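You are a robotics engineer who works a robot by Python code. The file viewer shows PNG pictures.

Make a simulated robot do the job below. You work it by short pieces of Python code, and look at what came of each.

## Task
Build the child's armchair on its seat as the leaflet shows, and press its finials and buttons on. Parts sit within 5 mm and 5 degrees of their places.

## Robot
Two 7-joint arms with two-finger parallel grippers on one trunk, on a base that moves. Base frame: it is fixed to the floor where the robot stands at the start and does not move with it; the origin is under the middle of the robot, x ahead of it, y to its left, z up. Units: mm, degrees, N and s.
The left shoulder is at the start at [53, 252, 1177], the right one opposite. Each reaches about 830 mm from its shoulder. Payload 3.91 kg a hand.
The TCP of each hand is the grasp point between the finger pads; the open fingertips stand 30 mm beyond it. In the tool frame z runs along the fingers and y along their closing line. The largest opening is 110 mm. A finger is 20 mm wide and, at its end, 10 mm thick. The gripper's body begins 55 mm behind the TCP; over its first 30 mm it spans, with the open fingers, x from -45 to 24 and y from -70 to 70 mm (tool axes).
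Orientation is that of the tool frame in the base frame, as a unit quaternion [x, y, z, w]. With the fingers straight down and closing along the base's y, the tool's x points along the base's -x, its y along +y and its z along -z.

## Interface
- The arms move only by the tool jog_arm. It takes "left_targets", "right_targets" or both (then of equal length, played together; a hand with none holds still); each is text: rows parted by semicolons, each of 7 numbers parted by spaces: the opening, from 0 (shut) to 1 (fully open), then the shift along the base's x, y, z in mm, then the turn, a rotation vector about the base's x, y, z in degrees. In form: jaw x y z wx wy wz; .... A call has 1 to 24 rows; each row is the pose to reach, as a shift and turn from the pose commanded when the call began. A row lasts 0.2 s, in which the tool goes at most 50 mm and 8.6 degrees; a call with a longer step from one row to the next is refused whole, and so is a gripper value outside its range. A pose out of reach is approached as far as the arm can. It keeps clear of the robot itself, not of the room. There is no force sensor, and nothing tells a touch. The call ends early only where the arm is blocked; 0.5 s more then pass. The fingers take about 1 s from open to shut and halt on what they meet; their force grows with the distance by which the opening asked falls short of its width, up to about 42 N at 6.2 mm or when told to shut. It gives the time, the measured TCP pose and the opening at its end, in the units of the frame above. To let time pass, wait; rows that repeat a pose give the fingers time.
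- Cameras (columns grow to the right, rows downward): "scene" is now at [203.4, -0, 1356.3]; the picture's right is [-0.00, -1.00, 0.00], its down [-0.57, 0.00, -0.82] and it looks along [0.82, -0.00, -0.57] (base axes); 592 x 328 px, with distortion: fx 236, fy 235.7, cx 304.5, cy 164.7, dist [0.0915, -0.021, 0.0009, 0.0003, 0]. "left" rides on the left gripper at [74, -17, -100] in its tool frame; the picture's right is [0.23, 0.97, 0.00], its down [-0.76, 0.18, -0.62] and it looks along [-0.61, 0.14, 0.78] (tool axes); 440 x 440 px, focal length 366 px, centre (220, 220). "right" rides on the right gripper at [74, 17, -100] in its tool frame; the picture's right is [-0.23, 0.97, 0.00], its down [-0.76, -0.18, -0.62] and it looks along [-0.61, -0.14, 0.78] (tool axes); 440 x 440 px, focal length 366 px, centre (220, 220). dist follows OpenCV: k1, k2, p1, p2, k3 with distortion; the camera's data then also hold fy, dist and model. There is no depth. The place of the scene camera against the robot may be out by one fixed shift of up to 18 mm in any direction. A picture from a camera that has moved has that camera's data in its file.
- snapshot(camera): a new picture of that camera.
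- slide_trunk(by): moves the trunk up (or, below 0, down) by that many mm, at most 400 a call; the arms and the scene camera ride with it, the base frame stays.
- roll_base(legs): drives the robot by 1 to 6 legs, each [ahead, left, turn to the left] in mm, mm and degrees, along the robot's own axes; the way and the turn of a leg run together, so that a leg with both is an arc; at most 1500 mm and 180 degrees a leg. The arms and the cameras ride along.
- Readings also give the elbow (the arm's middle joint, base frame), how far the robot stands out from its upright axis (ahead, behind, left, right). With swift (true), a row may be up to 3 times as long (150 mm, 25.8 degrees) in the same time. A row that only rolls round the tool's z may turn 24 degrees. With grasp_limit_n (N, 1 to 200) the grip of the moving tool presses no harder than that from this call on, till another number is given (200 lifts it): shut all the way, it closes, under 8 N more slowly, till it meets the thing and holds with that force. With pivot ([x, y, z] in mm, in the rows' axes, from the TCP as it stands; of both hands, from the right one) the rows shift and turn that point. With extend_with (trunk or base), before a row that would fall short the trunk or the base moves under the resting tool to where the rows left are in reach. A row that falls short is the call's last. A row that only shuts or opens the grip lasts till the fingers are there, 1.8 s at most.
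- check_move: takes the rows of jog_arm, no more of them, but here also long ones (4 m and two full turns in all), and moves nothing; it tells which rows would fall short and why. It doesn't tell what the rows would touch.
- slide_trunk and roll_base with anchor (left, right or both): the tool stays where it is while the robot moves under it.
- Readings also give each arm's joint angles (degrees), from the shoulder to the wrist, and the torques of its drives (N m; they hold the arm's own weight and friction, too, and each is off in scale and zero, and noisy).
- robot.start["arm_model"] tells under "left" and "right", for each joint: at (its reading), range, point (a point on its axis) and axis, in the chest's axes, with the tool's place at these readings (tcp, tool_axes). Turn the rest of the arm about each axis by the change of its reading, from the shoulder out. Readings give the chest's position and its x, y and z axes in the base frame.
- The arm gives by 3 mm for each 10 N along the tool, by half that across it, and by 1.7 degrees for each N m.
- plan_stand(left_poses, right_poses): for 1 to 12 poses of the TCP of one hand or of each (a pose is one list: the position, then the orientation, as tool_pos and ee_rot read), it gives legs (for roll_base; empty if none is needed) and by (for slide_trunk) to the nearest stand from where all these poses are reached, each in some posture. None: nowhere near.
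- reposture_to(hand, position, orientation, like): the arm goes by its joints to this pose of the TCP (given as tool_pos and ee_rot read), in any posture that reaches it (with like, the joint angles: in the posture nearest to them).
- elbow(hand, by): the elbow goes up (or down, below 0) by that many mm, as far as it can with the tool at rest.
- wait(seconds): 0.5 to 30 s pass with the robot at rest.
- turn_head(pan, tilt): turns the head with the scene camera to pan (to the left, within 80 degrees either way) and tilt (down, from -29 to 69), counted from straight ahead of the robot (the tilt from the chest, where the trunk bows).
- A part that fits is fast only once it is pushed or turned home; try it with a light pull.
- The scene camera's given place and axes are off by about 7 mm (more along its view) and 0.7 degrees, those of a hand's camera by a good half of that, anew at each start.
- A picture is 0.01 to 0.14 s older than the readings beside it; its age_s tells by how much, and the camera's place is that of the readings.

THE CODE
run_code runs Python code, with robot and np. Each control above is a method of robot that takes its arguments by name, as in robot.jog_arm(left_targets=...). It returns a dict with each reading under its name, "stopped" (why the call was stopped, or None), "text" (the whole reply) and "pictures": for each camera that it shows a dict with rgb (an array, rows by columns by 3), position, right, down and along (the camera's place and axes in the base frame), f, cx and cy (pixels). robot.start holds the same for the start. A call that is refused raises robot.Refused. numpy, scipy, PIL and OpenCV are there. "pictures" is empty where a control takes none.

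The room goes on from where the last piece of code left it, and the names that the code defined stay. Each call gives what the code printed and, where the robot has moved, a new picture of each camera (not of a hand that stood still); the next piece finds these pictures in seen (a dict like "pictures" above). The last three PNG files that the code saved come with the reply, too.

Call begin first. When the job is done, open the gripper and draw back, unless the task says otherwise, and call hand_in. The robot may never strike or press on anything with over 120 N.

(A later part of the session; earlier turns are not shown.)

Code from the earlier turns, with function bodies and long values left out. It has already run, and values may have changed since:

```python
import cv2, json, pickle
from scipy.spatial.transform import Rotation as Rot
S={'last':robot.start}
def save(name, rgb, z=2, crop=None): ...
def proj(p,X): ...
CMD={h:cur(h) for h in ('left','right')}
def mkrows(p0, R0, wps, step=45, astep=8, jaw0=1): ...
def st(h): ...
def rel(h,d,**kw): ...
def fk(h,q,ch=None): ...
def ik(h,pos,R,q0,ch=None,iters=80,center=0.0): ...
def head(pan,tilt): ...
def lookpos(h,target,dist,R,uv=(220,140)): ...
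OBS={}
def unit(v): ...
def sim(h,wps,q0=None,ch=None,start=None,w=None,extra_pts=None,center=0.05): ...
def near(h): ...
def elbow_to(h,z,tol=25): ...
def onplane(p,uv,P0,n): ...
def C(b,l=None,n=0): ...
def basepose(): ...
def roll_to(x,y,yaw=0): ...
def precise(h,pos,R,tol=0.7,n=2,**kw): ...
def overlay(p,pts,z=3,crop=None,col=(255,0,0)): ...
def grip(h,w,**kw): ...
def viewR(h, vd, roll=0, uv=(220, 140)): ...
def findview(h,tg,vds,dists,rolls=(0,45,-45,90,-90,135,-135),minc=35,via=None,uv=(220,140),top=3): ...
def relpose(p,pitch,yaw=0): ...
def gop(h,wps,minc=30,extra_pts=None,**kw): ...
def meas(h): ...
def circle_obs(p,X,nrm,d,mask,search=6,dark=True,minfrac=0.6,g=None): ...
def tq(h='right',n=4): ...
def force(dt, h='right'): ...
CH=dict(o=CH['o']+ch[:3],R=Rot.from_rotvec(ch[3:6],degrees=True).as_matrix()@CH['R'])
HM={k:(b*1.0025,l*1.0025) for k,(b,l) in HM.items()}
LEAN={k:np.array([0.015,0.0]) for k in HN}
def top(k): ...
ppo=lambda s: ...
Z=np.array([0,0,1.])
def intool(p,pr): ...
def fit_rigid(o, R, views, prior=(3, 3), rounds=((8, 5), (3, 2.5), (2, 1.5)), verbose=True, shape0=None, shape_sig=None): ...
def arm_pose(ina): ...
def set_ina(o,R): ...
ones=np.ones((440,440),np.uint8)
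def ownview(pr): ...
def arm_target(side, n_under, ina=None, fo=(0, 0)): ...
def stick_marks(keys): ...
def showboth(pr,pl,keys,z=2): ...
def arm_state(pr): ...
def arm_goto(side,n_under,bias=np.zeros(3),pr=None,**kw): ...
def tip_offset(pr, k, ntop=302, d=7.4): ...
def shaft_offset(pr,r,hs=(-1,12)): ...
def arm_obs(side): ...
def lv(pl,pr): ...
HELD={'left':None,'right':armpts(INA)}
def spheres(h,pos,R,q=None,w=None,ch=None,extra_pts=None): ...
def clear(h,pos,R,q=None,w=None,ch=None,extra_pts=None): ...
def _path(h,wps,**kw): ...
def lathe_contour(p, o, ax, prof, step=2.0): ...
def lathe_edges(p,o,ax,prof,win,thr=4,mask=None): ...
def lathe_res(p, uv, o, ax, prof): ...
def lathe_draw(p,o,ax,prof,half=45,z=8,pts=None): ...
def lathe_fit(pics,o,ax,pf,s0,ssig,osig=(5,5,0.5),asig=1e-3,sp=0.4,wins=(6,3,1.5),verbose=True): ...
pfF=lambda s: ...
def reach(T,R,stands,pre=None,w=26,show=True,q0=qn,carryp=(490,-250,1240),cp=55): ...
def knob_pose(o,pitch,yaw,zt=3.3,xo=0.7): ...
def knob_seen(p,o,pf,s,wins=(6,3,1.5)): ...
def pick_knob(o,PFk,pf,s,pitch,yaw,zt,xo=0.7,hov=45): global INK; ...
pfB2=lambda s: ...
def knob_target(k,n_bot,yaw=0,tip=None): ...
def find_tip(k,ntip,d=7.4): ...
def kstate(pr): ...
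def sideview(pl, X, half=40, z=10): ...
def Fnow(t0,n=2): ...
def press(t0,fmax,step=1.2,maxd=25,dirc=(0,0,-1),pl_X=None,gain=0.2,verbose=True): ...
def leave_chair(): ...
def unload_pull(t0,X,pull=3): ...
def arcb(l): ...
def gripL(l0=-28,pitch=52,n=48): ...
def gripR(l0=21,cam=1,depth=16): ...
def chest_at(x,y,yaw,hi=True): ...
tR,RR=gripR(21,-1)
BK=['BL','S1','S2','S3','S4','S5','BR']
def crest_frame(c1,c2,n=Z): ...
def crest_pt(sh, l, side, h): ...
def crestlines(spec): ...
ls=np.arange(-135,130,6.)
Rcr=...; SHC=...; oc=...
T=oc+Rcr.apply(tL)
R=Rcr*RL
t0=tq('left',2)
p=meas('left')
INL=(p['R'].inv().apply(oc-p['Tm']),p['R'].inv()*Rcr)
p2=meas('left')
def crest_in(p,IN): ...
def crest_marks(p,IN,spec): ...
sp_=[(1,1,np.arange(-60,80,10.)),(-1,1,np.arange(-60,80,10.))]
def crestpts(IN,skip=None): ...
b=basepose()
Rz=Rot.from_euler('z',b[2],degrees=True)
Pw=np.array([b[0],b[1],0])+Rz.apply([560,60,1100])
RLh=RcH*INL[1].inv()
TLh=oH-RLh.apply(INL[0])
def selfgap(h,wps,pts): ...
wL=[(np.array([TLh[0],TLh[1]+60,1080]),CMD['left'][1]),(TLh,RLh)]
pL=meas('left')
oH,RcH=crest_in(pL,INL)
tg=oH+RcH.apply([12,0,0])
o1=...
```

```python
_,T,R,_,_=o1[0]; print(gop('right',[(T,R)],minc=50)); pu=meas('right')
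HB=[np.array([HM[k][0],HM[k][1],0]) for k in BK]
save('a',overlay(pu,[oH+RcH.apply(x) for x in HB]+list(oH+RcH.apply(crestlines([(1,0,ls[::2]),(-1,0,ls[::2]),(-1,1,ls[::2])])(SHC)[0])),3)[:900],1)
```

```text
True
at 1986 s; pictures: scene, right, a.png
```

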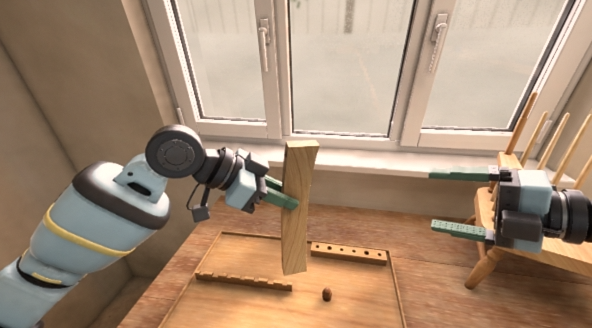

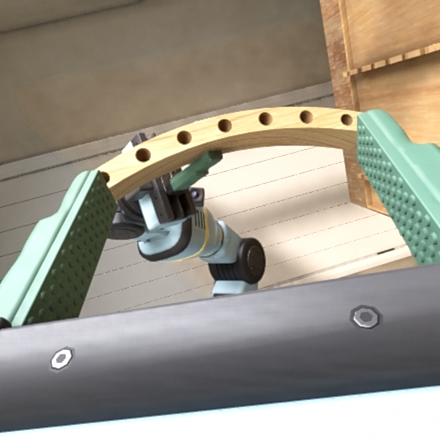

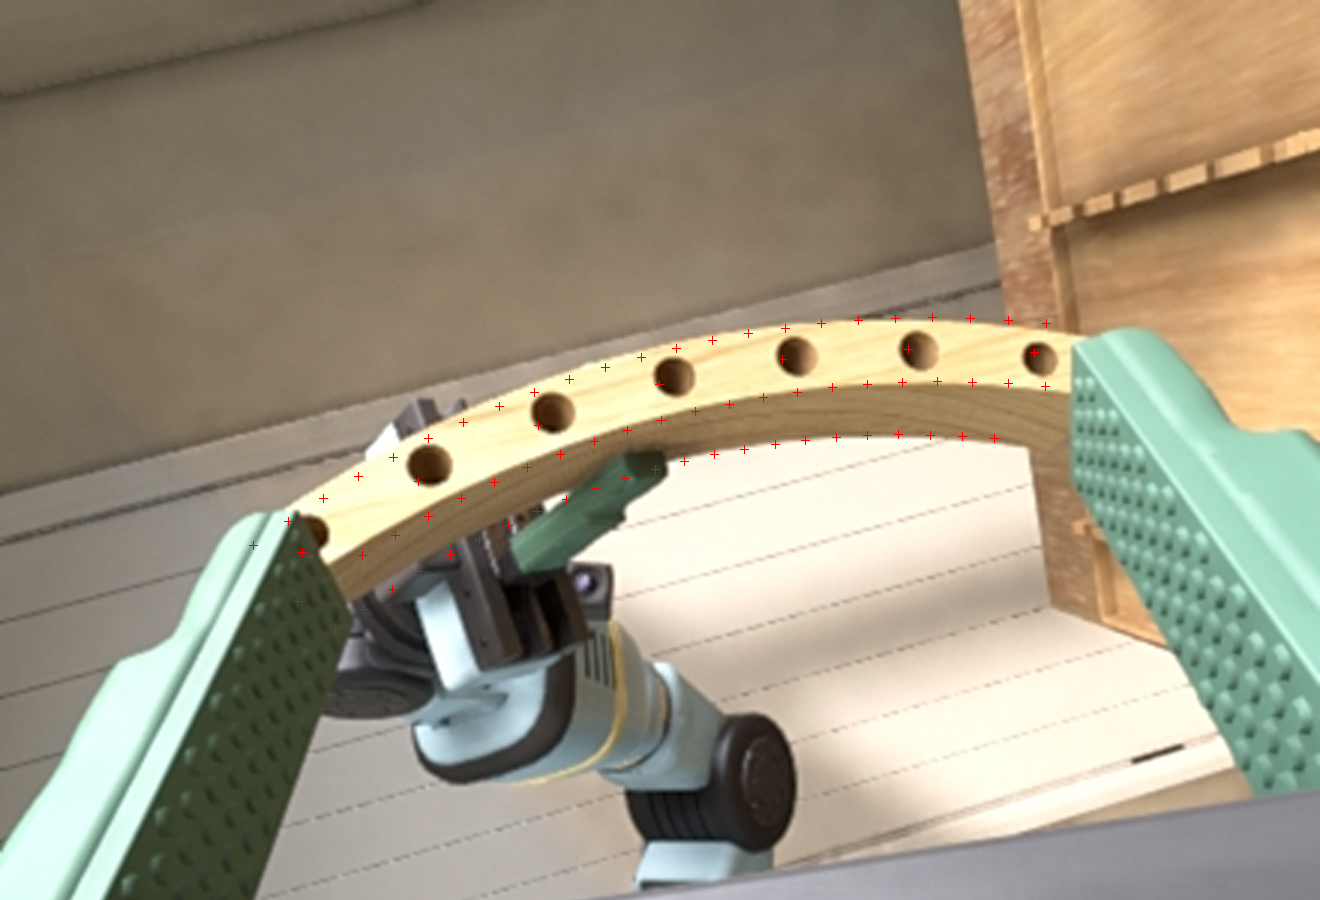

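```python
Tg=oH+RcH.apply(tR); Rg=RcH*RR; zt=Rg.apply([0,0,1])
wp=[(np.array([560,-190,1140.]),viewR('right',[0.5,0.85,-0.1],45)),(Tg-zt*130,Rg)]
print(sim('right',wp)); print(sim('right',wp+[(Tg,Rg)],w=72))
ok=gop('right',wp,minc=45,step=30); pf=meas('right'); pu2=meas('left')
dB=[13.2]+[14.0]*5+[13.2]
circU=[(x,Z,d) for x,d in zip(HB,dB)]
TOPREF=False; SHC=np.array([23.0,11.45,49.8])
vU=dict(p=pu,circles=circU,lines=crestlines([(1,0,ls[ls>-100]),(-1,1,ls[ls>0])]),sp=0.5)
o_,R_,off,sh=fit_rigid(oH,RcH,[vU],prior=(4,3),shape0=SHC,shape_sig=np.array([.2,.1,.3]),rounds=((8,4),(3,2),(2,1.5)))
lf=np.arange(-140,141,8.)
save('a',overlay(pf,list(o_+R_.apply(crestlines([(-1,0,lf),(-1,1,lf)])(SHC)[0])),3)[:900],1)
```

```text
{'err': 0.0, 'margin': 3, 'q': array([  53.,   16.,  -66.,  134.,  -30.,  -77., -126.]), 'near': {'other': 73, 'leaf': 88, 'table': 115, 'tray': 155}}
{'err': 0.0, 'margin': 3, 'q': array([  68.,   12.,  -68.,  108.,  -22.,  -64., -114.]), 'near': {'other': 10, 'leaf': 86, 'table': 115, 'tray': 155}}
obs [(6, 60)] mad 0.44 move [ 1.15 -1.63 -4.93] [ 3.65  1.83 -0.28] sd [0.5  0.93 0.51 0.35 0.05 0.3 ] off [[-0.0, 0.0, 0.1]] shape [23.05 11.41 49.75]
at 1991 s; pictures: scene, right, a.png
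```

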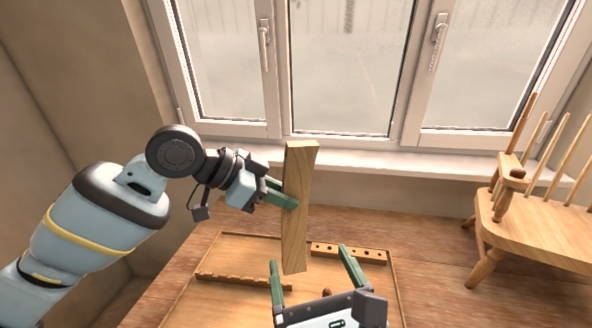

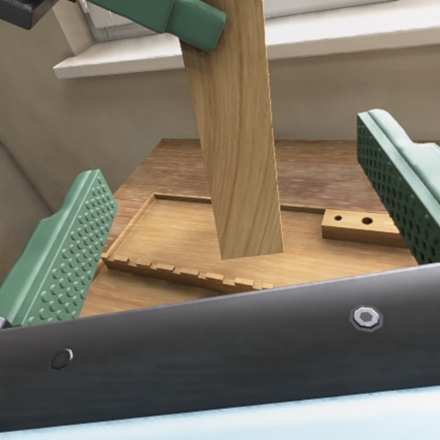

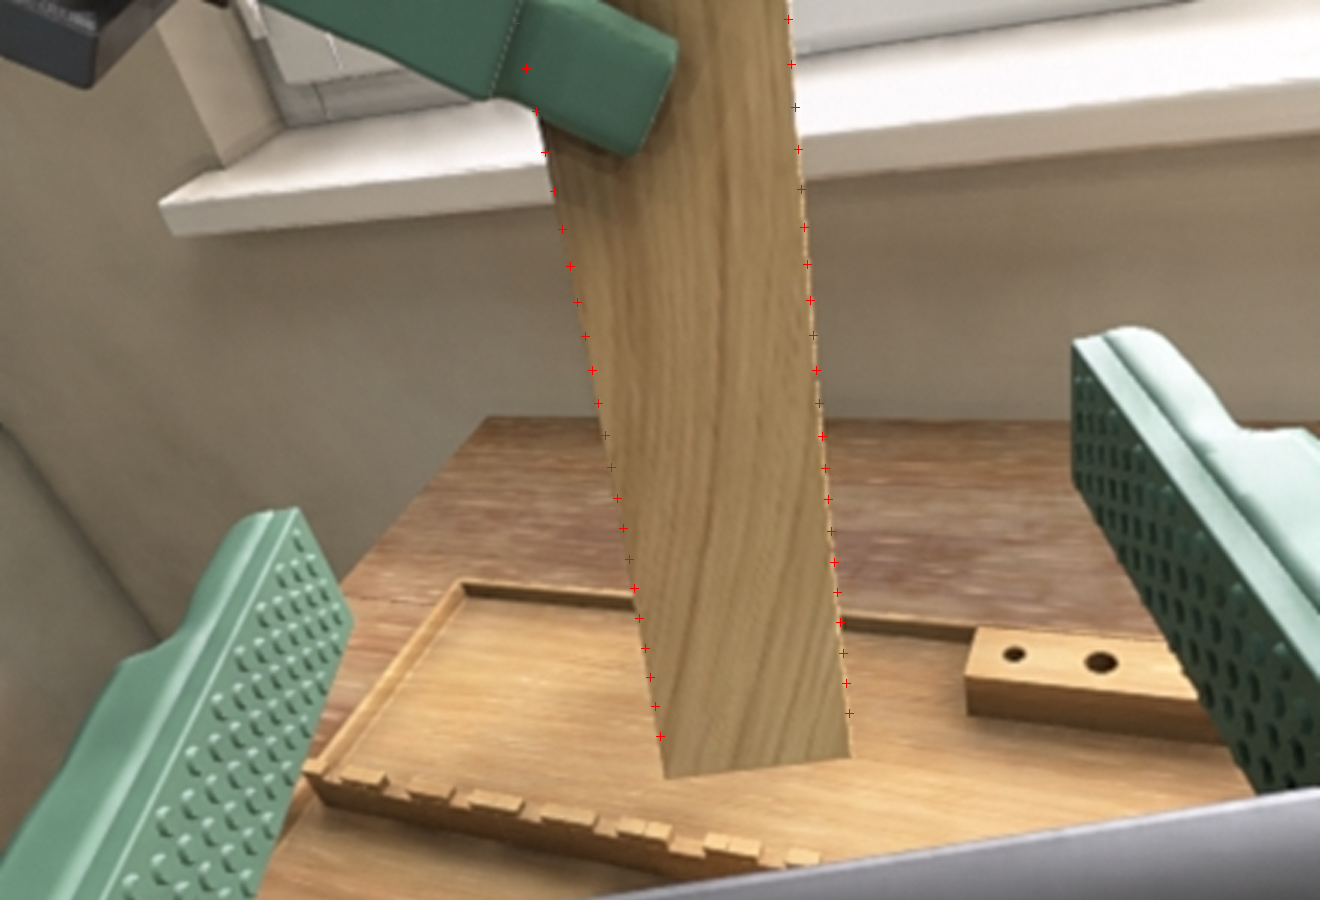

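```python
vF=dict(p=pf,lines=crestlines([(-1,0,np.arange(-10,140,5.)),(-1,1,np.arange(10,140,5.))]),sp=0.5)
oH2,RcH2,off,sh=fit_rigid(o_,R_,[vU,vF],prior=(3,2),shape0=SHC,shape_sig=np.array([.2,.1,.3]),rounds=((4,3),(2,1.5)))
INL=(pu2['R'].inv().apply(oH2-pu2['Tm']),pu2['R'].inv()*RcH2); print('left TCP in crest',RcH2.inv().apply(pu2['Tm']-oH2))
HELD['left']=None
Tg=oH2+RcH2.apply(tR); Rg=RcH2*RR; zt=Rg.apply([0,0,1]); grip('right',72)
print(sim('right',[(Tg-zt*60,Rg),(Tg,Rg)]))
ok=gop('right',[(Tg-zt*55,Rg)],minc=15,step=20); p=precise('right',Tg-zt*55,Rg)
save('a',overlay(p,list(oH2+RcH2.apply(crestlines([(-1,0,lf),(-1,1,lf)])(SHC)[0])),2)[:640],1)
```

```text
obs [(6, 60), (0, 56)] mad 0.52 move [-0.36 -0.41  0.03] [ 0.13  0.02 -0.38] sd [0.47 0.42 0.5  0.1  0.05 0.25] off [[-0.3, -0.1, 0.1], [0.3, 0.1, -0.1]] shape [22.99 11.42 50.35]
left TCP in crest [ 21.34 -28.03  51.81]
{'err': 0.0, 'margin': 14, 'q': array([  62.,    9.,  -61.,  108.,  -24.,  -62., -118.]), 'near': {'other': 26, 'table': 99, 'leaf': 103, 'tray': 120}}
at 1996 s; pictures: scene, right, a.png
```

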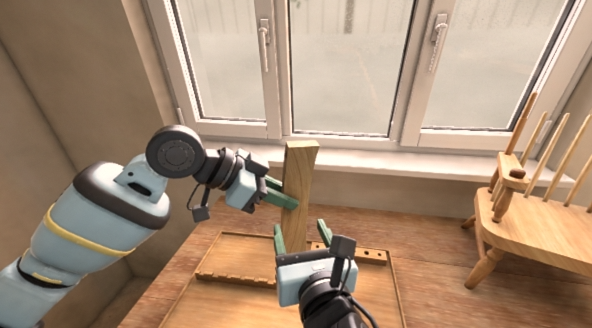

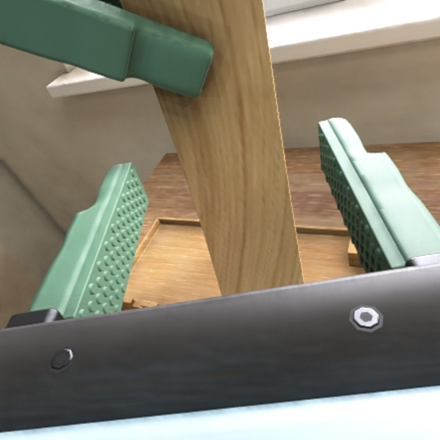

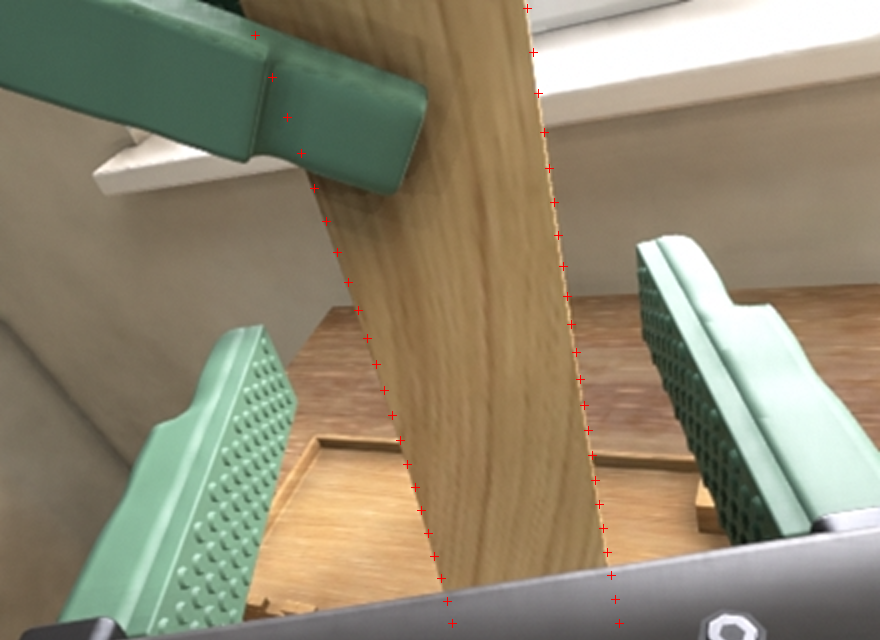

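```python
rel('right',Tg-p['Tm'],step=10,quiet=True); p=precise('right',Tg,Rg,tol=0.9,n=1)
print('err',RcH2.inv().apply(p['Tm']-Tg))
tl0=tq('left',2); tr0=tq('right',2)
print('width',grip('right',0)); p1=meas('right'); print('FL',force(tq('left',2)-tl0,'left'),'FR',force(tq('right',2)-tr0))
INR=(p['R'].inv().apply(oH2-p['Tm']),p['R'].inv()*RcH2)
save('a',np.hstack([overlay(q,crest_marks(q,INR,[(-1,0,lf),(-1,1,lf)]),2)[:640] for q in (p,p1)]),1)
```

```text
err [ 0.75  0.21 -1.21]
width 49.7
FL [ 0.99  1.72 -1.33] FR [-1.28 -0.4   1.45]
at 2005 s; pictures: scene, right, a.png
```

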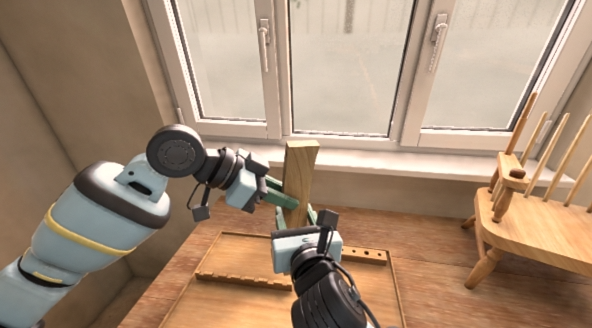

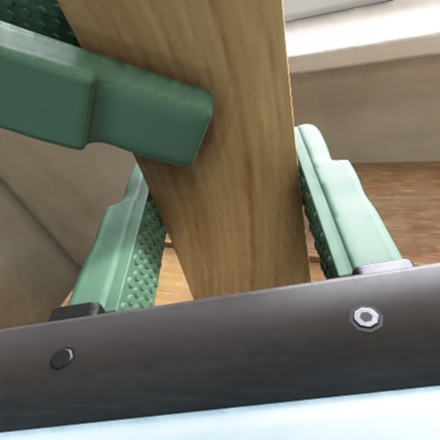

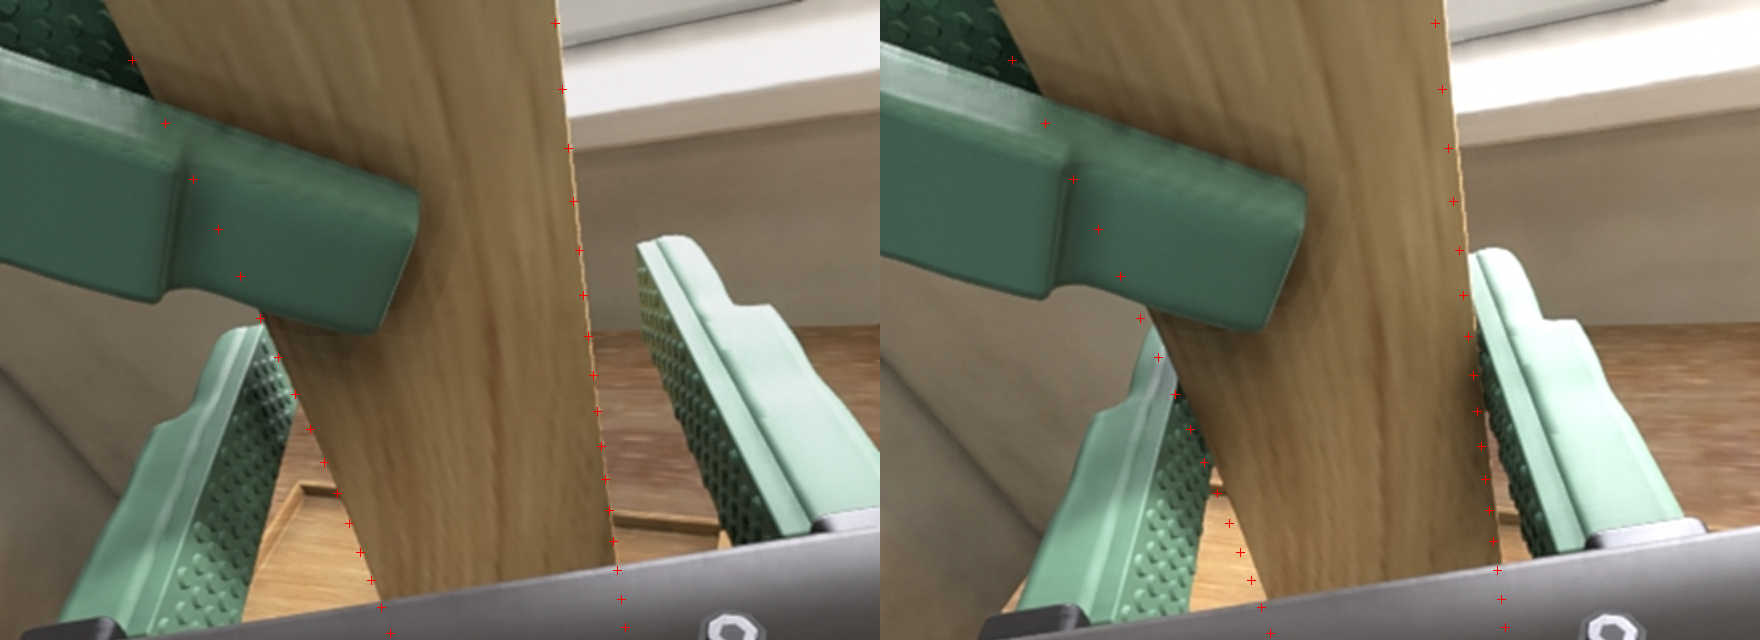

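```python
print(grip('left',42)); p2=meas('right')
zl=CMD['left'][1].apply([0,0,1]); nH=RcH2.apply(Z)
rel('left',-zl*25+nH*20,step=10,quiet=True); rel('left',-zl*40+nH*70,step=25,quiet=True)
INR=(INR[0]+[0,25-(INR[1].inv().apply(-INR[0]))[2],0]*np.array([0,1,0])*0,INR[1])
tc=INR[1].inv().apply(-INR[0]); print('right TCP in crest',tc); tc[2]=25; INR=(-INR[1].apply(tc),INR[1]); HELD['right']=crestpts(INR)
p3=meas('right'); print(p3['w'])
save('a',np.hstack([overlay(q,crest_marks(q,INR,[(-1,0,lf),(-1,1,lf)]),2)[:640] for q in (p2,p3)]),1)
```

```text
42.2
right TCP in crest [ 7.35 20.24 23.79]
50.0
at 2010 s; pictures: scene, left, a.png
```

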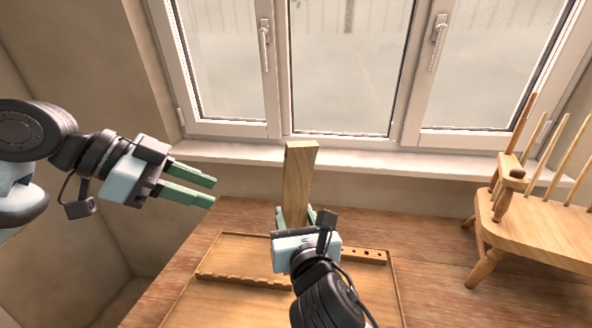

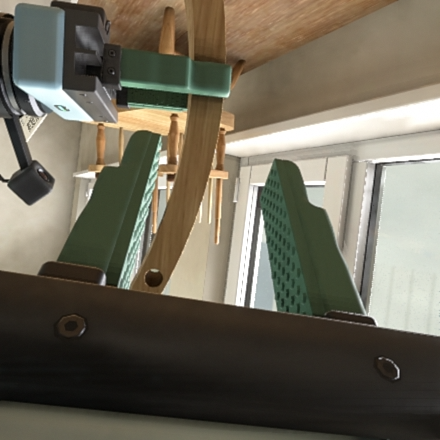

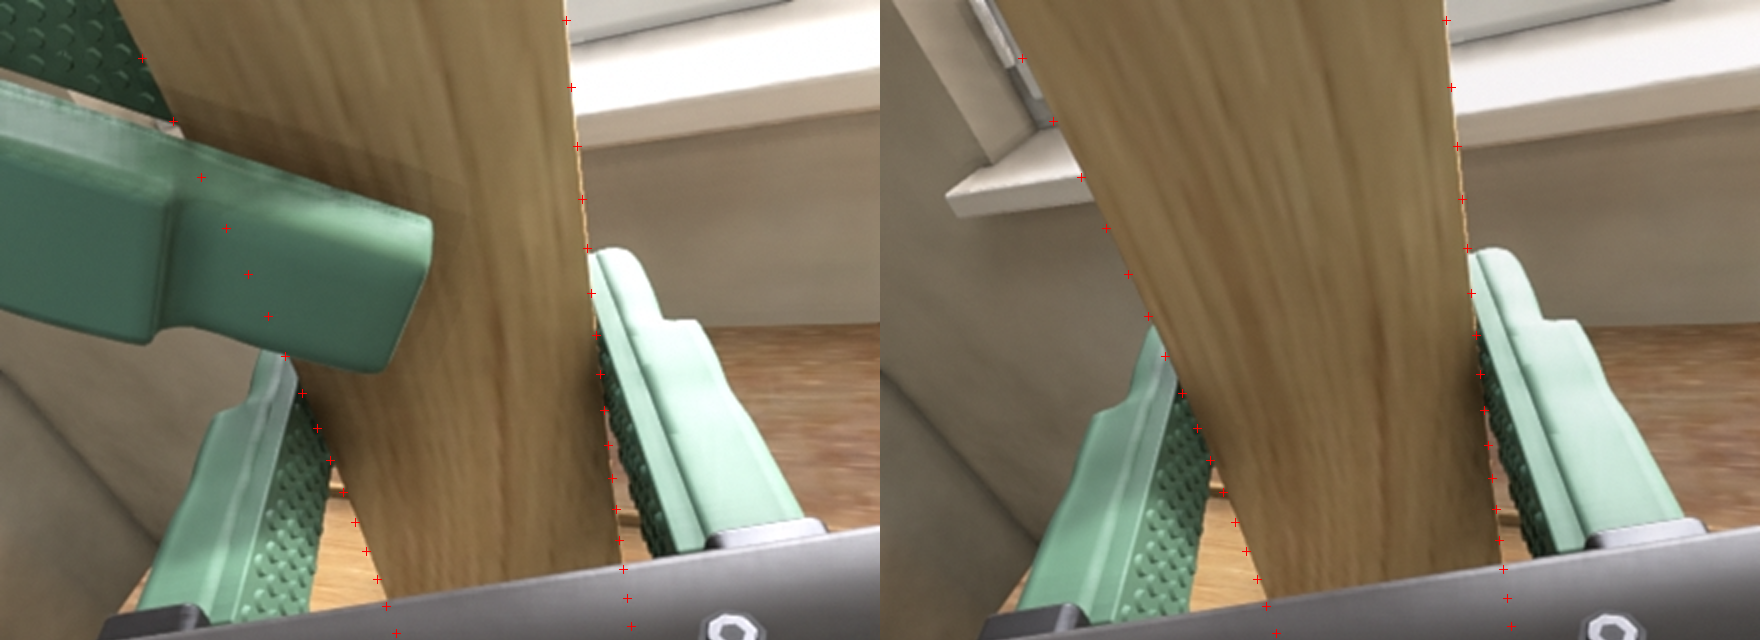

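```python
print(gop('left',[(CMD['left'][0]+[-40,100,20],CMD['left'][1]),relpose([450,330,1170],45)],minc=40)); grip('left',110)
def crest_tool(o,Rc,IN=None):
    IN=IN or INR; R=Rc*IN[1].inv(); return o-R.apply(IN[0]),R
Tc,Rc_=crest_tool(np.array([740,-80,1200.]),Rot.from_euler('z',5,degrees=True)); w=[(CMD['right'][0]+[40,-60,80],CMD['right'][1]),(Tc,Rc_)]
print(sim('right',w,extra_pts=HELD['right']),selfgap('right',w,HELD['right']))
print(gop('right',w,extra_pts=HELD['right'],minc=40,step=25,astep=5)); st('right'); pr=meas('right')
o,Rc=crest_in(pr,INR); tg=o+Rc.apply([12,0,10])
oa=findview('left',tg,[[0,-0.6,0.8],[0.3,-0.5,0.8],[0.2,-0.7,0.7]],[340,380],rolls=(-150,-120,-90,-60,-30,0,30,60),minc=40,top=3)
ob=findview('left',tg,[[0.7,-0.7,0.1],[0.5,-0.8,0.1],[0.6,-0.8,-0.1]],[380,420],rolls=(-120,-90,-60,-30,0),minc=40,top=3)
```

```text
True
{'err': 0.0, 'margin': 26, 'q': array([ 71.,   4., -34., 100., -11., -62., -55.]), 'near': {'leaf': 76, 'table': 115, 'tray': 122, 'fin2': 169}} 124
True
right pos [ 746.1  -59.8 1225.6] cmd [ 745.56  -59.19 1225.  ] angerr [-0.31  0.17 -0.25] w 50.0 q [63.5, -9.9, -20.0, 99.5, -15.1, -58.0, -75.0]
[ 745.   71. 1050.] (array([ 0. , -0.6,  0.8]), 340, -150) {'err': 0.0, 'margin': 13, 'q': array([  76.,   -1.,   -2.,   21.,  120.,  -87., -128.]), 'near': {'other': 81, 'tray': 132, 'table': 138, 'rackb': 144}}
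[ 734.   65. 1046.] (array([ 0. , -0.6,  0.8]), 340, -120) {'err': 0.0, 'margin': 12, 'q': array([  59.,   -6.,    4.,   51.,  117.,  -71., -145.]), 'near': {'other': 78, 'fin1': 96, 'tray': 127, 'table': 131}}
[ 734.   89. 1014.] (array([ 0. , -0.6,  0.8]), 380, -120) {'err': 0.0, 'margin': 12, 'q': array([  60.,   -4.,    8.,   43.,  117.,  -77., -150.]), 'near': {'fin1': 86, 'tray': 97, 'table': 103, 'other': 108}}
[ 600.  130. 1199.] (array([ 0.5, -0.8,  0.1]), 380, -120) {'err': 0.0, 'margin': 11, 'q': array([ 72.,  47., -39., 130.,  45., -53., -27.]), 'near': {'other': 87, 'tray': 257, 'table': 258, 'fin1': 309}}
[ 579.  164. 1195.] (array([ 0.5, -0.8,  0.1]), 420, -120) {'err': 0.0, 'margin': 10, 'q': array([ 68.,  56., -35., 134.,  49., -49., -27.]), 'near': {'other': 125, 'table': 280, 'tray': 284, 'fin1': 327}}
[ 585.  114. 1252.] (array([ 0.6, -0.8, -0.1]), 380, -120) {'err': 0.0, 'margin': 10, 'q': array([ 98.,  45., -52., 128.,  54., -71., -18.]), 'near': {'other': 97, 'tray': 342, 'table': 346, 'fin1': 356}}
at 2022 s; pictures: scene, right, left
```

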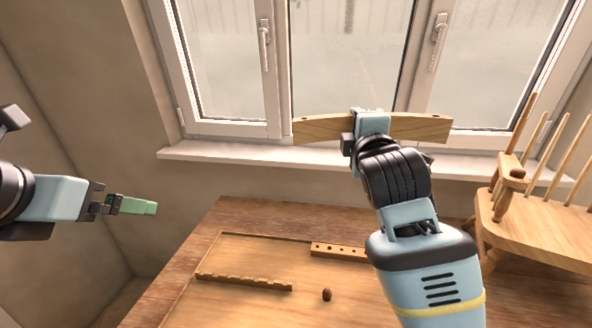

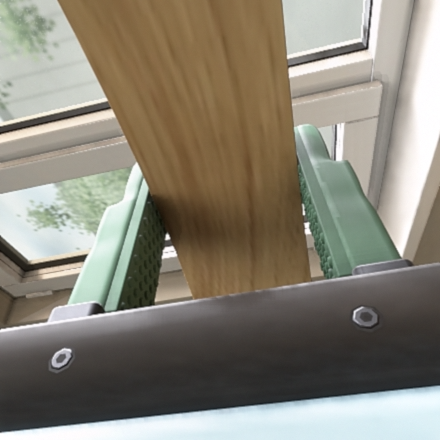

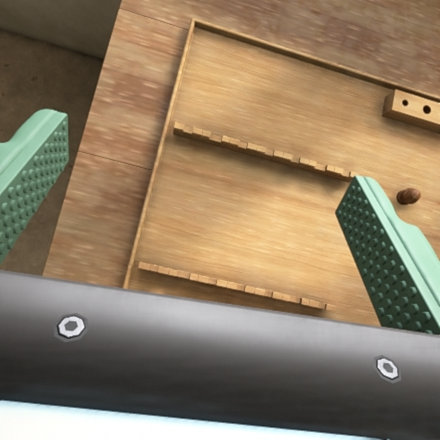

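```python
print(gop('left',[(ob[0][1],ob[0][2])],minc=50)); pl1=meas('left'); pr1=meas('right')
oa=findview('left',tg,[[0,-0.6,0.8],[0.3,-0.5,0.8],[0.2,-0.7,0.7]],[340,380],rolls=(-150,-120,-90,-60,-30,0,30,60),minc=40,top=3)
print(gop('left',[(oa[0][1],oa[0][2])],minc=40)); pl2=meas('left'); pr2=meas('right')
def crest_overlay(pl,pr,z=2,IN=None):
    IN=IN or INR; o,Rc=crest_in(pr,IN); P=[o+Rc.apply(x) for x in HB]+list(o+Rc.apply(crestlines([(-1,0,lf[::2]),(-1,1,lf[::2]),(1,0,lf[::2])])(SHC)[0]))
    return overlay(pl,P,z)[:310*z]
save('a',np.hstack([crest_overlay(pl1,pr1),crest_overlay(pl2,pr2)]),1)
```

```text
True
[ 745.   71. 1050.] (array([ 0. , -0.6,  0.8]), 340, -150) {'err': 0.0, 'margin': 18, 'q': array([  76.,   -1.,   -2.,   21.,  120.,  -87., -128.]), 'near': {'other': 40, 'fin1': 122, 'tray': 132, 'table': 138}}
[ 734.   65. 1046.] (array([ 0. , -0.6,  0.8]), 340, -120) {'err': 0.0, 'margin': 18, 'q': array([  59.,   -4.,    0.,   51.,  121.,  -69., -146.]), 'near': {'other': 43, 'fin1': 90, 'tray': 117, 'table': 121}}
[ 734.   89. 1014.] (array([ 0. , -0.6,  0.8]), 380, -120) {'err': 0.0, 'margin': 18, 'q': array([  60.,   -3.,    3.,   43.,  121.,  -75., -151.]), 'near': {'other': 57, 'fin1': 79, 'tray': 97, 'table': 103}}
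True
at 2029 s; pictures: scene, left, a.png
```

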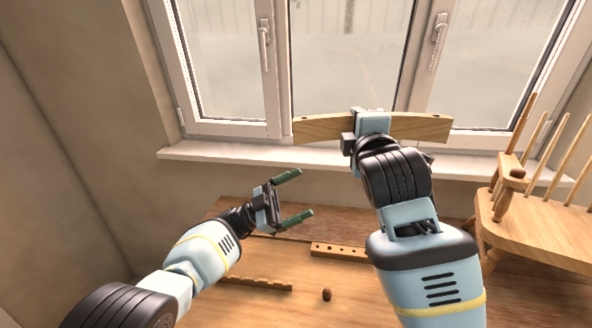

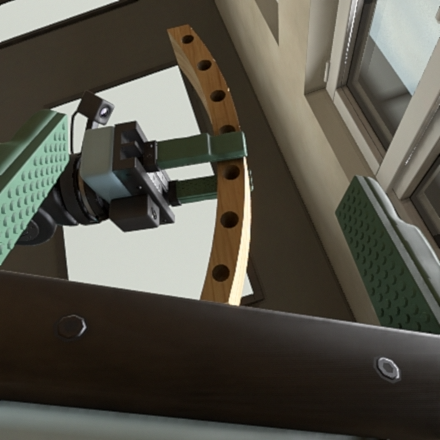

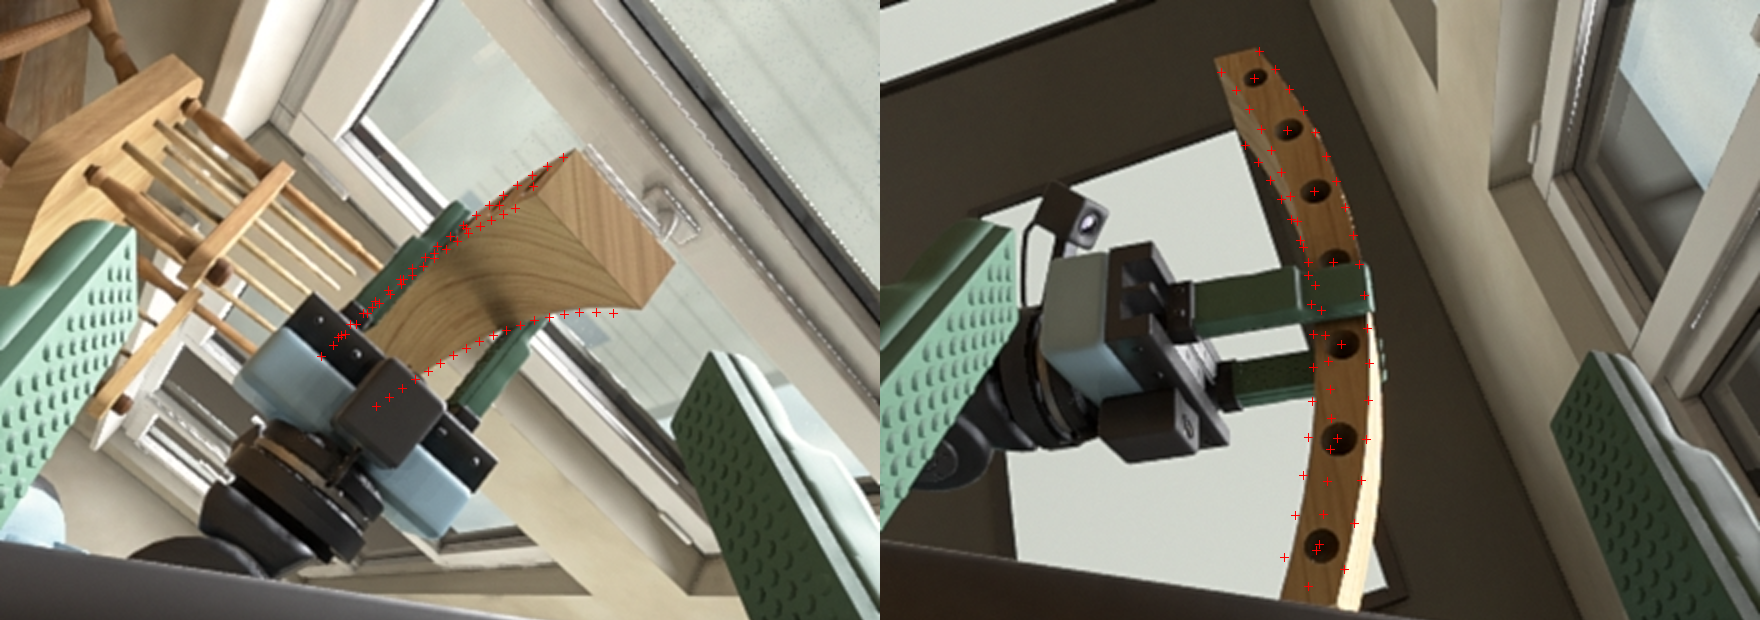

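```python
q0=intool(pr2,pr2); m=ones.copy(); m[262:]=0; q0['mask']=m
v0=dict(p=q0,lines=crestlines([(-1,0,np.r_[np.arange(-32,0,2.),np.arange(44,70,3.)]),(-1,1,np.r_[np.arange(-32,6,2.)])]),sp=0.01)
v1=dict(p=intool(pl1,pr1),lines=crestlines([(-1,1,np.r_[np.arange(60,140,5.),np.arange(-80,0,6.)]),(-1,0,np.arange(70,140,5.))]),sp=0.7)
v2=dict(p=intool(pl2,pr2),circles=[c for i,c in enumerate(circU) if i!=3],lines=crestlines([(1,0,np.r_[np.arange(-135,-10,6.),np.arange(45,130,6.)]),(-1,0,np.arange(50,130,6.))]),sp=0.7)
o_,R_,off,sh=fit_rigid(*INR,[v0,v1,v2],prior=(1.5,1),shape0=SHC,shape_sig=np.array([.2,.1,.3]),rounds=((5,3),(3,2),(2,1.5)))
INR0=INR; INR=(o_,R_); HELD['right']=crestpts(INR); print('TCP in crest',R_.inv().apply(-o_),'tool axes in crest',R_.inv().as_matrix().round(4).tolist())
qq=dict(v2['p']); qq['position']=qq['position']+off[2]
for x,_,d in circU:
    c=circle_obs(qq,o_+R_.apply(x),R_.apply(Z),d,qq['mask'],search=3)
    if c: print(x,R_.inv().apply(onplane(qq,c[0],o_,R_.apply(Z))-o_)-x,c[2])
save('a',np.hstack([crest_overlay(pr2,pr2),crest_overlay(pl1,pr1)]),1)
```

```text
obs [(0, 39), (0, 44), (6, 50)] mad 0.5 move [-1.08  0.1   0.79] [-0.3   0.07 -0.04] sd [0.57 0.08 0.34 0.33 0.03 0.05] off [[0.0, 0.0, -0.0], [0.2, -0.4, -0.1], [-0.1, -1.0, 0.0]] shape [22.98 11.21 50.01]
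TCP in crest [ 6.48 19.11 25.16] tool axes in crest [[0.0575, -0.0026, 0.9983], [-0.9983, -0.0047, 0.0575], [0.0046, -1.0, -0.0028]]
[  0.   125.16   0.  ] [0.12 0.08 0.  ] -0.10266830091911161
[12.75 84.11  0.  ] [ 0.01 -0.01  0.  ] 0.1950935810015518
[20.61 42.05  0.  ] [0.02 0.1  0.  ] 0.025979869500815742
[ 20.61 -42.05   0.  ] [-0.16 -0.05  0.  ] 0.08416583113214014
[ 12.75 -84.11   0.  ] [ 0.06 -0.18 -0.  ] 0.012176672629771812
[   0.   -125.16    0.  ] [ 0.05 -0.27  0.  ] -0.227361611506064
at 2029 s; pictures: a.png
```

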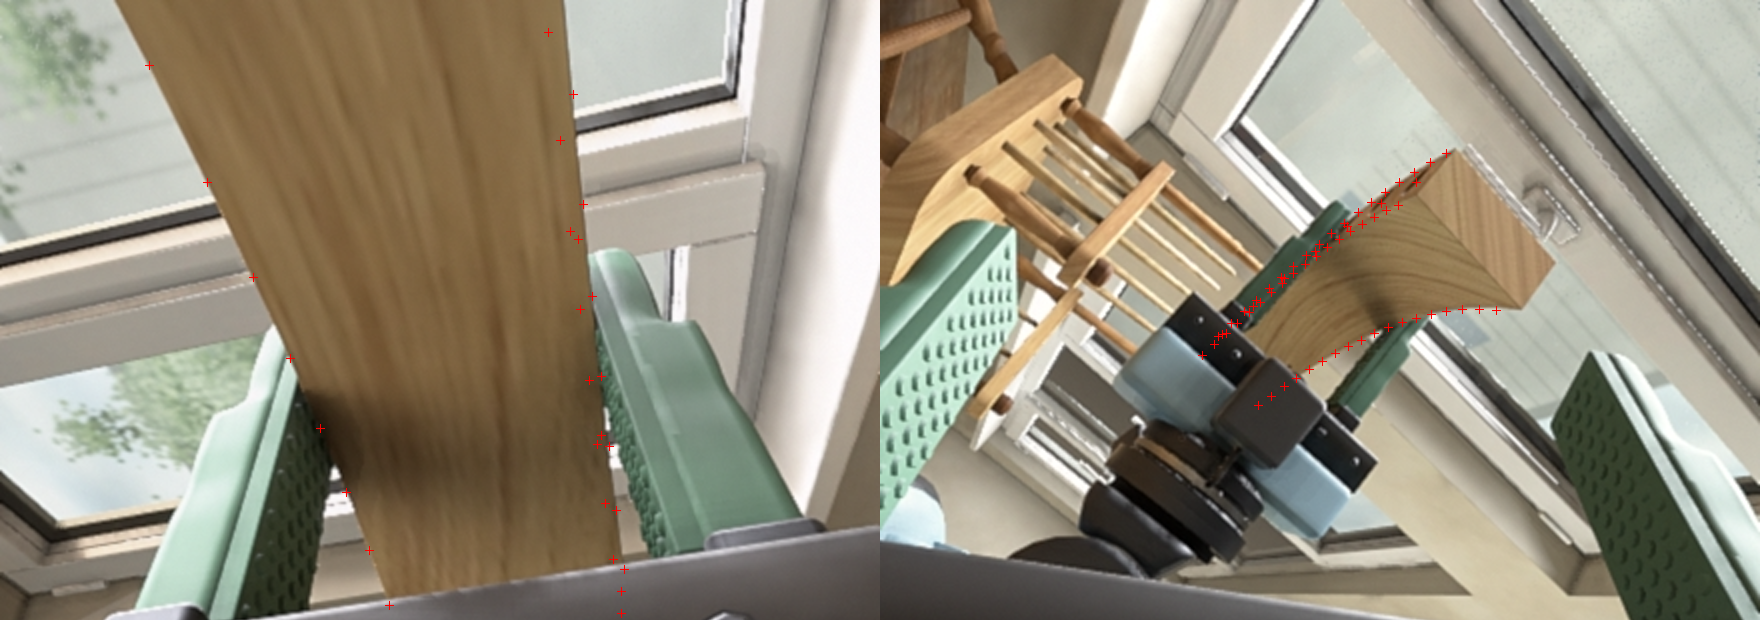

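```python
print(gop('left',[(CMD['left'][0]+[-60,120,0],CMD['left'][1]),relpose([450,330,1170],45)],minc=40))
b=basepose(); Rz=Rot.from_euler('z',b[2],degrees=True)
Tc,Rc_=crest_tool(np.array([b[0],b[1],0])+Rz.apply([630,-230,1265]),Rz*Rot.from_euler('z',-15,degrees=True))
print(gop('right',[(Tc,Rc_)],extra_pts=HELD['right'],minc=40,step=25,astep=5)); elbow_to('right',1230); st('right'); print(S['last']['right_elbow'],S['last']['chest position'])
def crest_target(nu,db=0.0,dl=0.0):
    P=[C(k,nu+25)+CH['R'][:,:2]@(LEAN[k]*(min(nu+25,302)+12.5)) for k in ('BL','BR')]
    lean=(LEAN['BL']+LEAN['BR'])/2; n=unit(CH['R']@[lean[0],0,1]); l=unit(P[0]-P[1]); l=unit(l-n*(l@n))
    Rc=Rot.from_matrix(np.c_[np.cross(l,n),l,n]); o=(P[0]+P[1])/2-n*25+CH['R']@[db,dl,0]
    return crest_tool(o,Rc)
T1,R1=crest_target(320); T0,R0_=crest_target(237); q0=np.array(S['last']['right_joint angles']); rel0=(Rz.inv().apply(CMD['right'][0]-[b[0],b[1],0]),Rz.inv()*CMD['right'][1])
for (x,y,yw) in [(104,-300,12),(104,-300,20),(104,-380,15),(104,-380,22),(104,-250,15)]:
    ch=chest_at(x,y,yw); Rz2=Rot.from_euler('z',yw,degrees=True); start=(np.array([x,y,0])+Rz2.apply(rel0[0]),Rz2*rel0[1])
    o=sim('right',[(T1+[-80,30,20],R1),(T1,R1),(T0,R0_)],q0=q0,ch=ch,start=start,w=50); print((x,y,yw),o,np.round(fk('right',o['q'],ch)[2][3]))
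```

```text
True
True
right pos [ 731.9 -213.2 1290. ] cmd [ 731.9 -213.2 1290. ] angerr [0. 0. 0.] w 50.0 q [113.8, 39.6, -81.9, 106.4, 9.0, -79.7, -10.4]
[401.6, -440.1, 1237.0] [110.9, 0.9, 1212.4]
(104, -300, 12) {'err': 0.0, 'margin': 36, 'q': array([100.,  43., -70.,  62.,   5., -50., -18.]), 'near': {'S3': 3, 'S2': 5, 'S4': 45, 'S1': 47}} [ 497. -685. 1178.]
(104, -300, 20) {'err': 0.0, 'margin': 35, 'q': array([ 96.,  58., -68.,  73.,   6., -55., -16.]), 'near': {'S3': 3, 'S2': 5, 'S4': 45, 'S1': 47}} [ 508. -706. 1174.]
(104, -380, 15) {'err': 0.0, 'margin': 35, 'q': array([101.,  41., -72.,  66.,   3., -60., -14.]), 'near': {'S3': 3, 'S2': 5, 'S4': 45, 'S1': 47}} [ 521. -733. 1181.]
(104, -380, 22) {'err': 0.0, 'margin': 33, 'q': array([ 98.,  54., -71.,  76.,   4., -64., -14.]), 'near': {'S3': 3, 'S2': 5, 'S4': 45, 'S1': 47}} [ 534. -751. 1176.]
(104, -250, 15) {'err': 0.0, 'margin': 36, 'q': array([ 98.,  53., -67.,  65.,   7., -47., -20.]), 'near': {'S3': 3, 'S2': 5, 'S4': 45, 'S1': 47}} [ 488. -666. 1178.]
at 2039 s; pictures: scene, right, left
```

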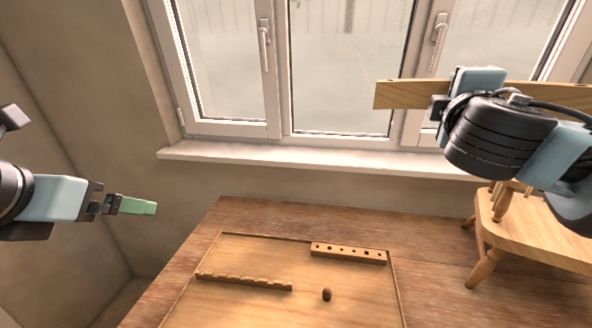

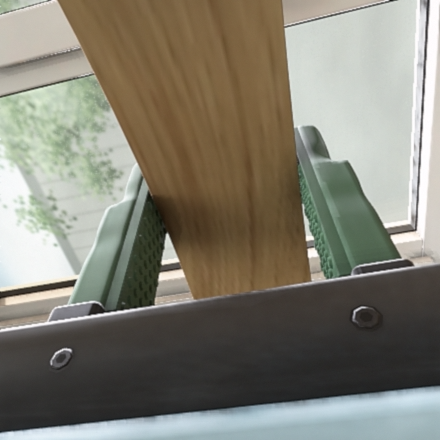

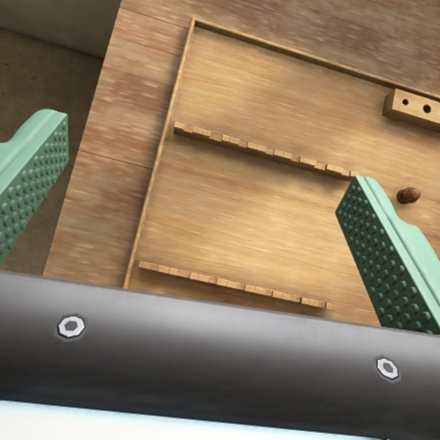

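```python
roll_to(104,-380,13); head(-35,15); print(basepose())
T1,R1=crest_target(322)
print(gop('right',[(T1+[-80,30,15],R1),(T1,R1)],extra_pts=HELD['right'],minc=8,step=25)); elbow_to('right',1275); st('right'); print(near('right'),S['last']['right_elbow'])
tg=C(5,30,280)
vds=[[np.cos(np.radians(a)),np.sin(np.radians(a)),e] for a in (-75,-65,-55) for e in (0.25,0.1)]
o1=findview('left',tg,vds,[400,450],rolls=(-120,-90,-60,-30,0),minc=45,top=8)
```

```text
base [96.9, -382.5, 13.3] None []
[  96.9  -382.5    13.32]
True
right pos [ 965.8 -629.7 1284.4] cmd [ 965.8 -629.7 1284.4] angerr [0. 0. 0.] w 50.0 q [123.7, 34.1, -101.3, 54.0, 24.3, -53.0, -11.5]
{'S3': 60, 'S2': 60, 'S1': 73} [511.0, -706.5, 1276.2]
[ 824. -372. 1206.] (array([ 0.42, -0.91,  0.1 ]), 400, -120) {'err': 0.0, 'margin': 13, 'q': array([ 99., -10., -49.,  40.,  84., -36., -93.]), 'near': {'butL': 50, 'AL': 55, 'armL': 55, 'ALv': 80}}
[ 803. -327. 1201.] (array([ 0.42, -0.91,  0.1 ]), 450, -120) {'err': 0.0, 'margin': 13, 'q': array([ 94.,  -0., -49.,  55.,  79., -39., -85.]), 'near': {'armL': 70, 'butL': 82, 'AL': 88, 'ALv': 103}}
[ 798. -331. 1189.] (array([ 0.42, -0.91,  0.1 ]), 450, -90) {'err': 0.0, 'margin': 12, 'q': array([ 88.,   3., -53.,  65.,  66., -22., -99.]), 'near': {'armL': 63, 'butL': 76, 'AL': 83, 'ALv': 94}}
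[ 783. -399. 1206.] (array([ 0.57, -0.82,  0.1 ]), 400, -120) {'err': 0.0, 'margin': 12, 'q': array([ 95.,  -5., -57.,  64.,  45., -37., -46.]), 'near': {'butL': 51, 'armL': 54, 'AL': 56, 'ALv': 80}}
[ 755. -358. 1201.] (array([ 0.57, -0.82,  0.1 ]), 450, -120) {'err': 0.0, 'margin': 12, 'q': array([ 90.,   3., -54.,  78.,  43., -42., -44.]), 'near': {'armL': 71, 'butL': 81, 'AL': 88, 'ALv': 101}}
[ 803. -340. 1130.] (array([ 0.42, -0.91,  0.25]), 450, -60) {'err': 0.0, 'margin': 11, 'q': array([ 84.,  -0., -66.,  51.,  40.,  19., -94.]), 'near': {'armL': 61, 'butL': 71, 'ALv': 75, 'AL': 78}}
[ 820. -376. 1182.] (array([ 0.42, -0.91,  0.1 ]), 400, -60) {'err': 0.0, 'margin': 11, 'q': array([ 95.,  -4., -74.,  48.,  49.,  10., -95.]), 'near': {'armL': 48, 'butL': 60, 'AL': 66, 'ALv': 79}}
[ 799. -331. 1177.] (array([ 0.42, -0.91,  0.1 ]), 450, -60) {'err': 0.0, 'margin': 11, 'q': array([  91.,    6.,  -70.,   61.,   54.,    6., -102.]), 'near': {'armL': 80, 'butL': 89, 'AL': 95, 'ALv': 104}}
at 2050 s; pictures: scene, right, left
```

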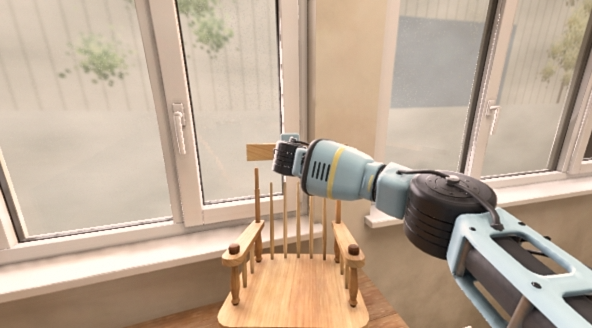

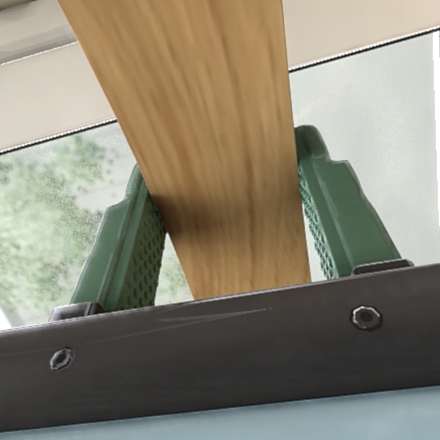

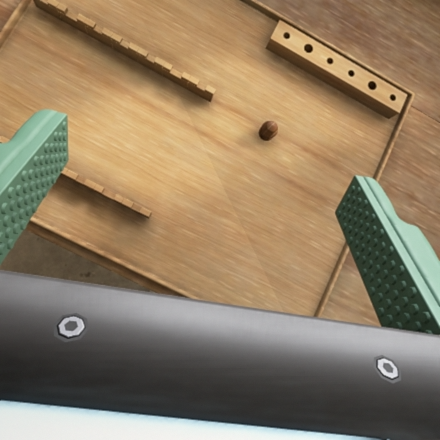

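```python
vds=[[np.cos(np.radians(a)),np.sin(np.radians(a)),e] for a in (-35,-42) for e in (0.25,0.15)]
o2=findview('left',C(5,40,290),vds,[420,460],rolls=(-150,-120,-90,-60,-30,0),minc=35,top=5)
okf=bool(o2) and gop('left',[(o2[0][1]+[-30,60,20],o2[0][2]),(o2[0][1],o2[0][2])],minc=33); print(okf); plf=meas('left'); prf=meas('right')
Rl=viewR('left',[0.42,-0.91,0.2],-75); Tl=lookpos('left',C(5,30,280),450,Rl)
oks=gop('left',[(CMD['left'][0]+[-10,70,20],CMD['left'][1]),(Tl,Rl)],minc=33); print(oks); pls=meas('left'); prs=meas('right')
def ov2(pl,pr,z=2):
    im=crest_overlay(pl,pr,z)
    for k in BK: cv2.drawMarker(im,tuple(np.round((proj(pl,top(k))+0.5)*z-0.5).astype(int)),(0,0,255),cv2.MARKER_TILTED_CROSS,9,1)
    return im
save('a',np.hstack([ov2(plf,prf),ov2(pls,prs)]),1)
```

```text
[ 717. -445. 1177.] (array([ 0.82, -0.57,  0.25]), 420, -150) {'err': 0.0, 'margin': 11, 'q': array([ 86.,  -7., -60.,  82.,  14., -50.,  13.]), 'near': {'armL': 95, 'leaf': 100, 'butL': 100, 'AL': 106}}
[ 685. -423. 1168.] (array([ 0.82, -0.57,  0.25]), 460, -150) {'err': 0.0, 'margin': 11, 'q': array([ 82.,  -2., -60.,  93.,  12., -55.,  13.]), 'near': {'leaf': 87, 'armL': 110, 'butL': 116, 'AL': 122}}
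[ 714. -443. 1206.] (array([ 0.82, -0.57,  0.15]), 420, -150) {'err': 0.0, 'margin': 11, 'q': array([ 96.,  -6., -64.,  81.,  25., -55.,  15.]), 'near': {'other': 100, 'armL': 112, 'butL': 125, 'AL': 130}}
[ 682. -420. 1200.] (array([ 0.82, -0.57,  0.15]), 460, -150) {'err': 0.0, 'margin': 11, 'q': array([ 93.,  -0., -64.,  92.,  24., -60.,  17.]), 'near': {'leaf': 124, 'armL': 129, 'other': 129, 'butL': 140}}
[ 739. -416. 1177.] (array([ 0.74, -0.67,  0.25]), 420, -150) {'err': 0.0, 'margin': 11, 'q': array([ 86.,  -3., -56.,  78.,  29., -42.,  -3.]), 'near': {'armL': 74, 'butL': 90, 'AL': 97, 'ALv': 108}}
True
REFUSED {'err': 0.0, 'margin': 13, 'q': array([ 85.,   3., -62.,  60., -15.,   4., -27.]), 'near': {'armL': 31, 'butL': 50, 'AL': 57, 'ALv': 64}}
False
at 2056 s; pictures: scene, left, a.png
```

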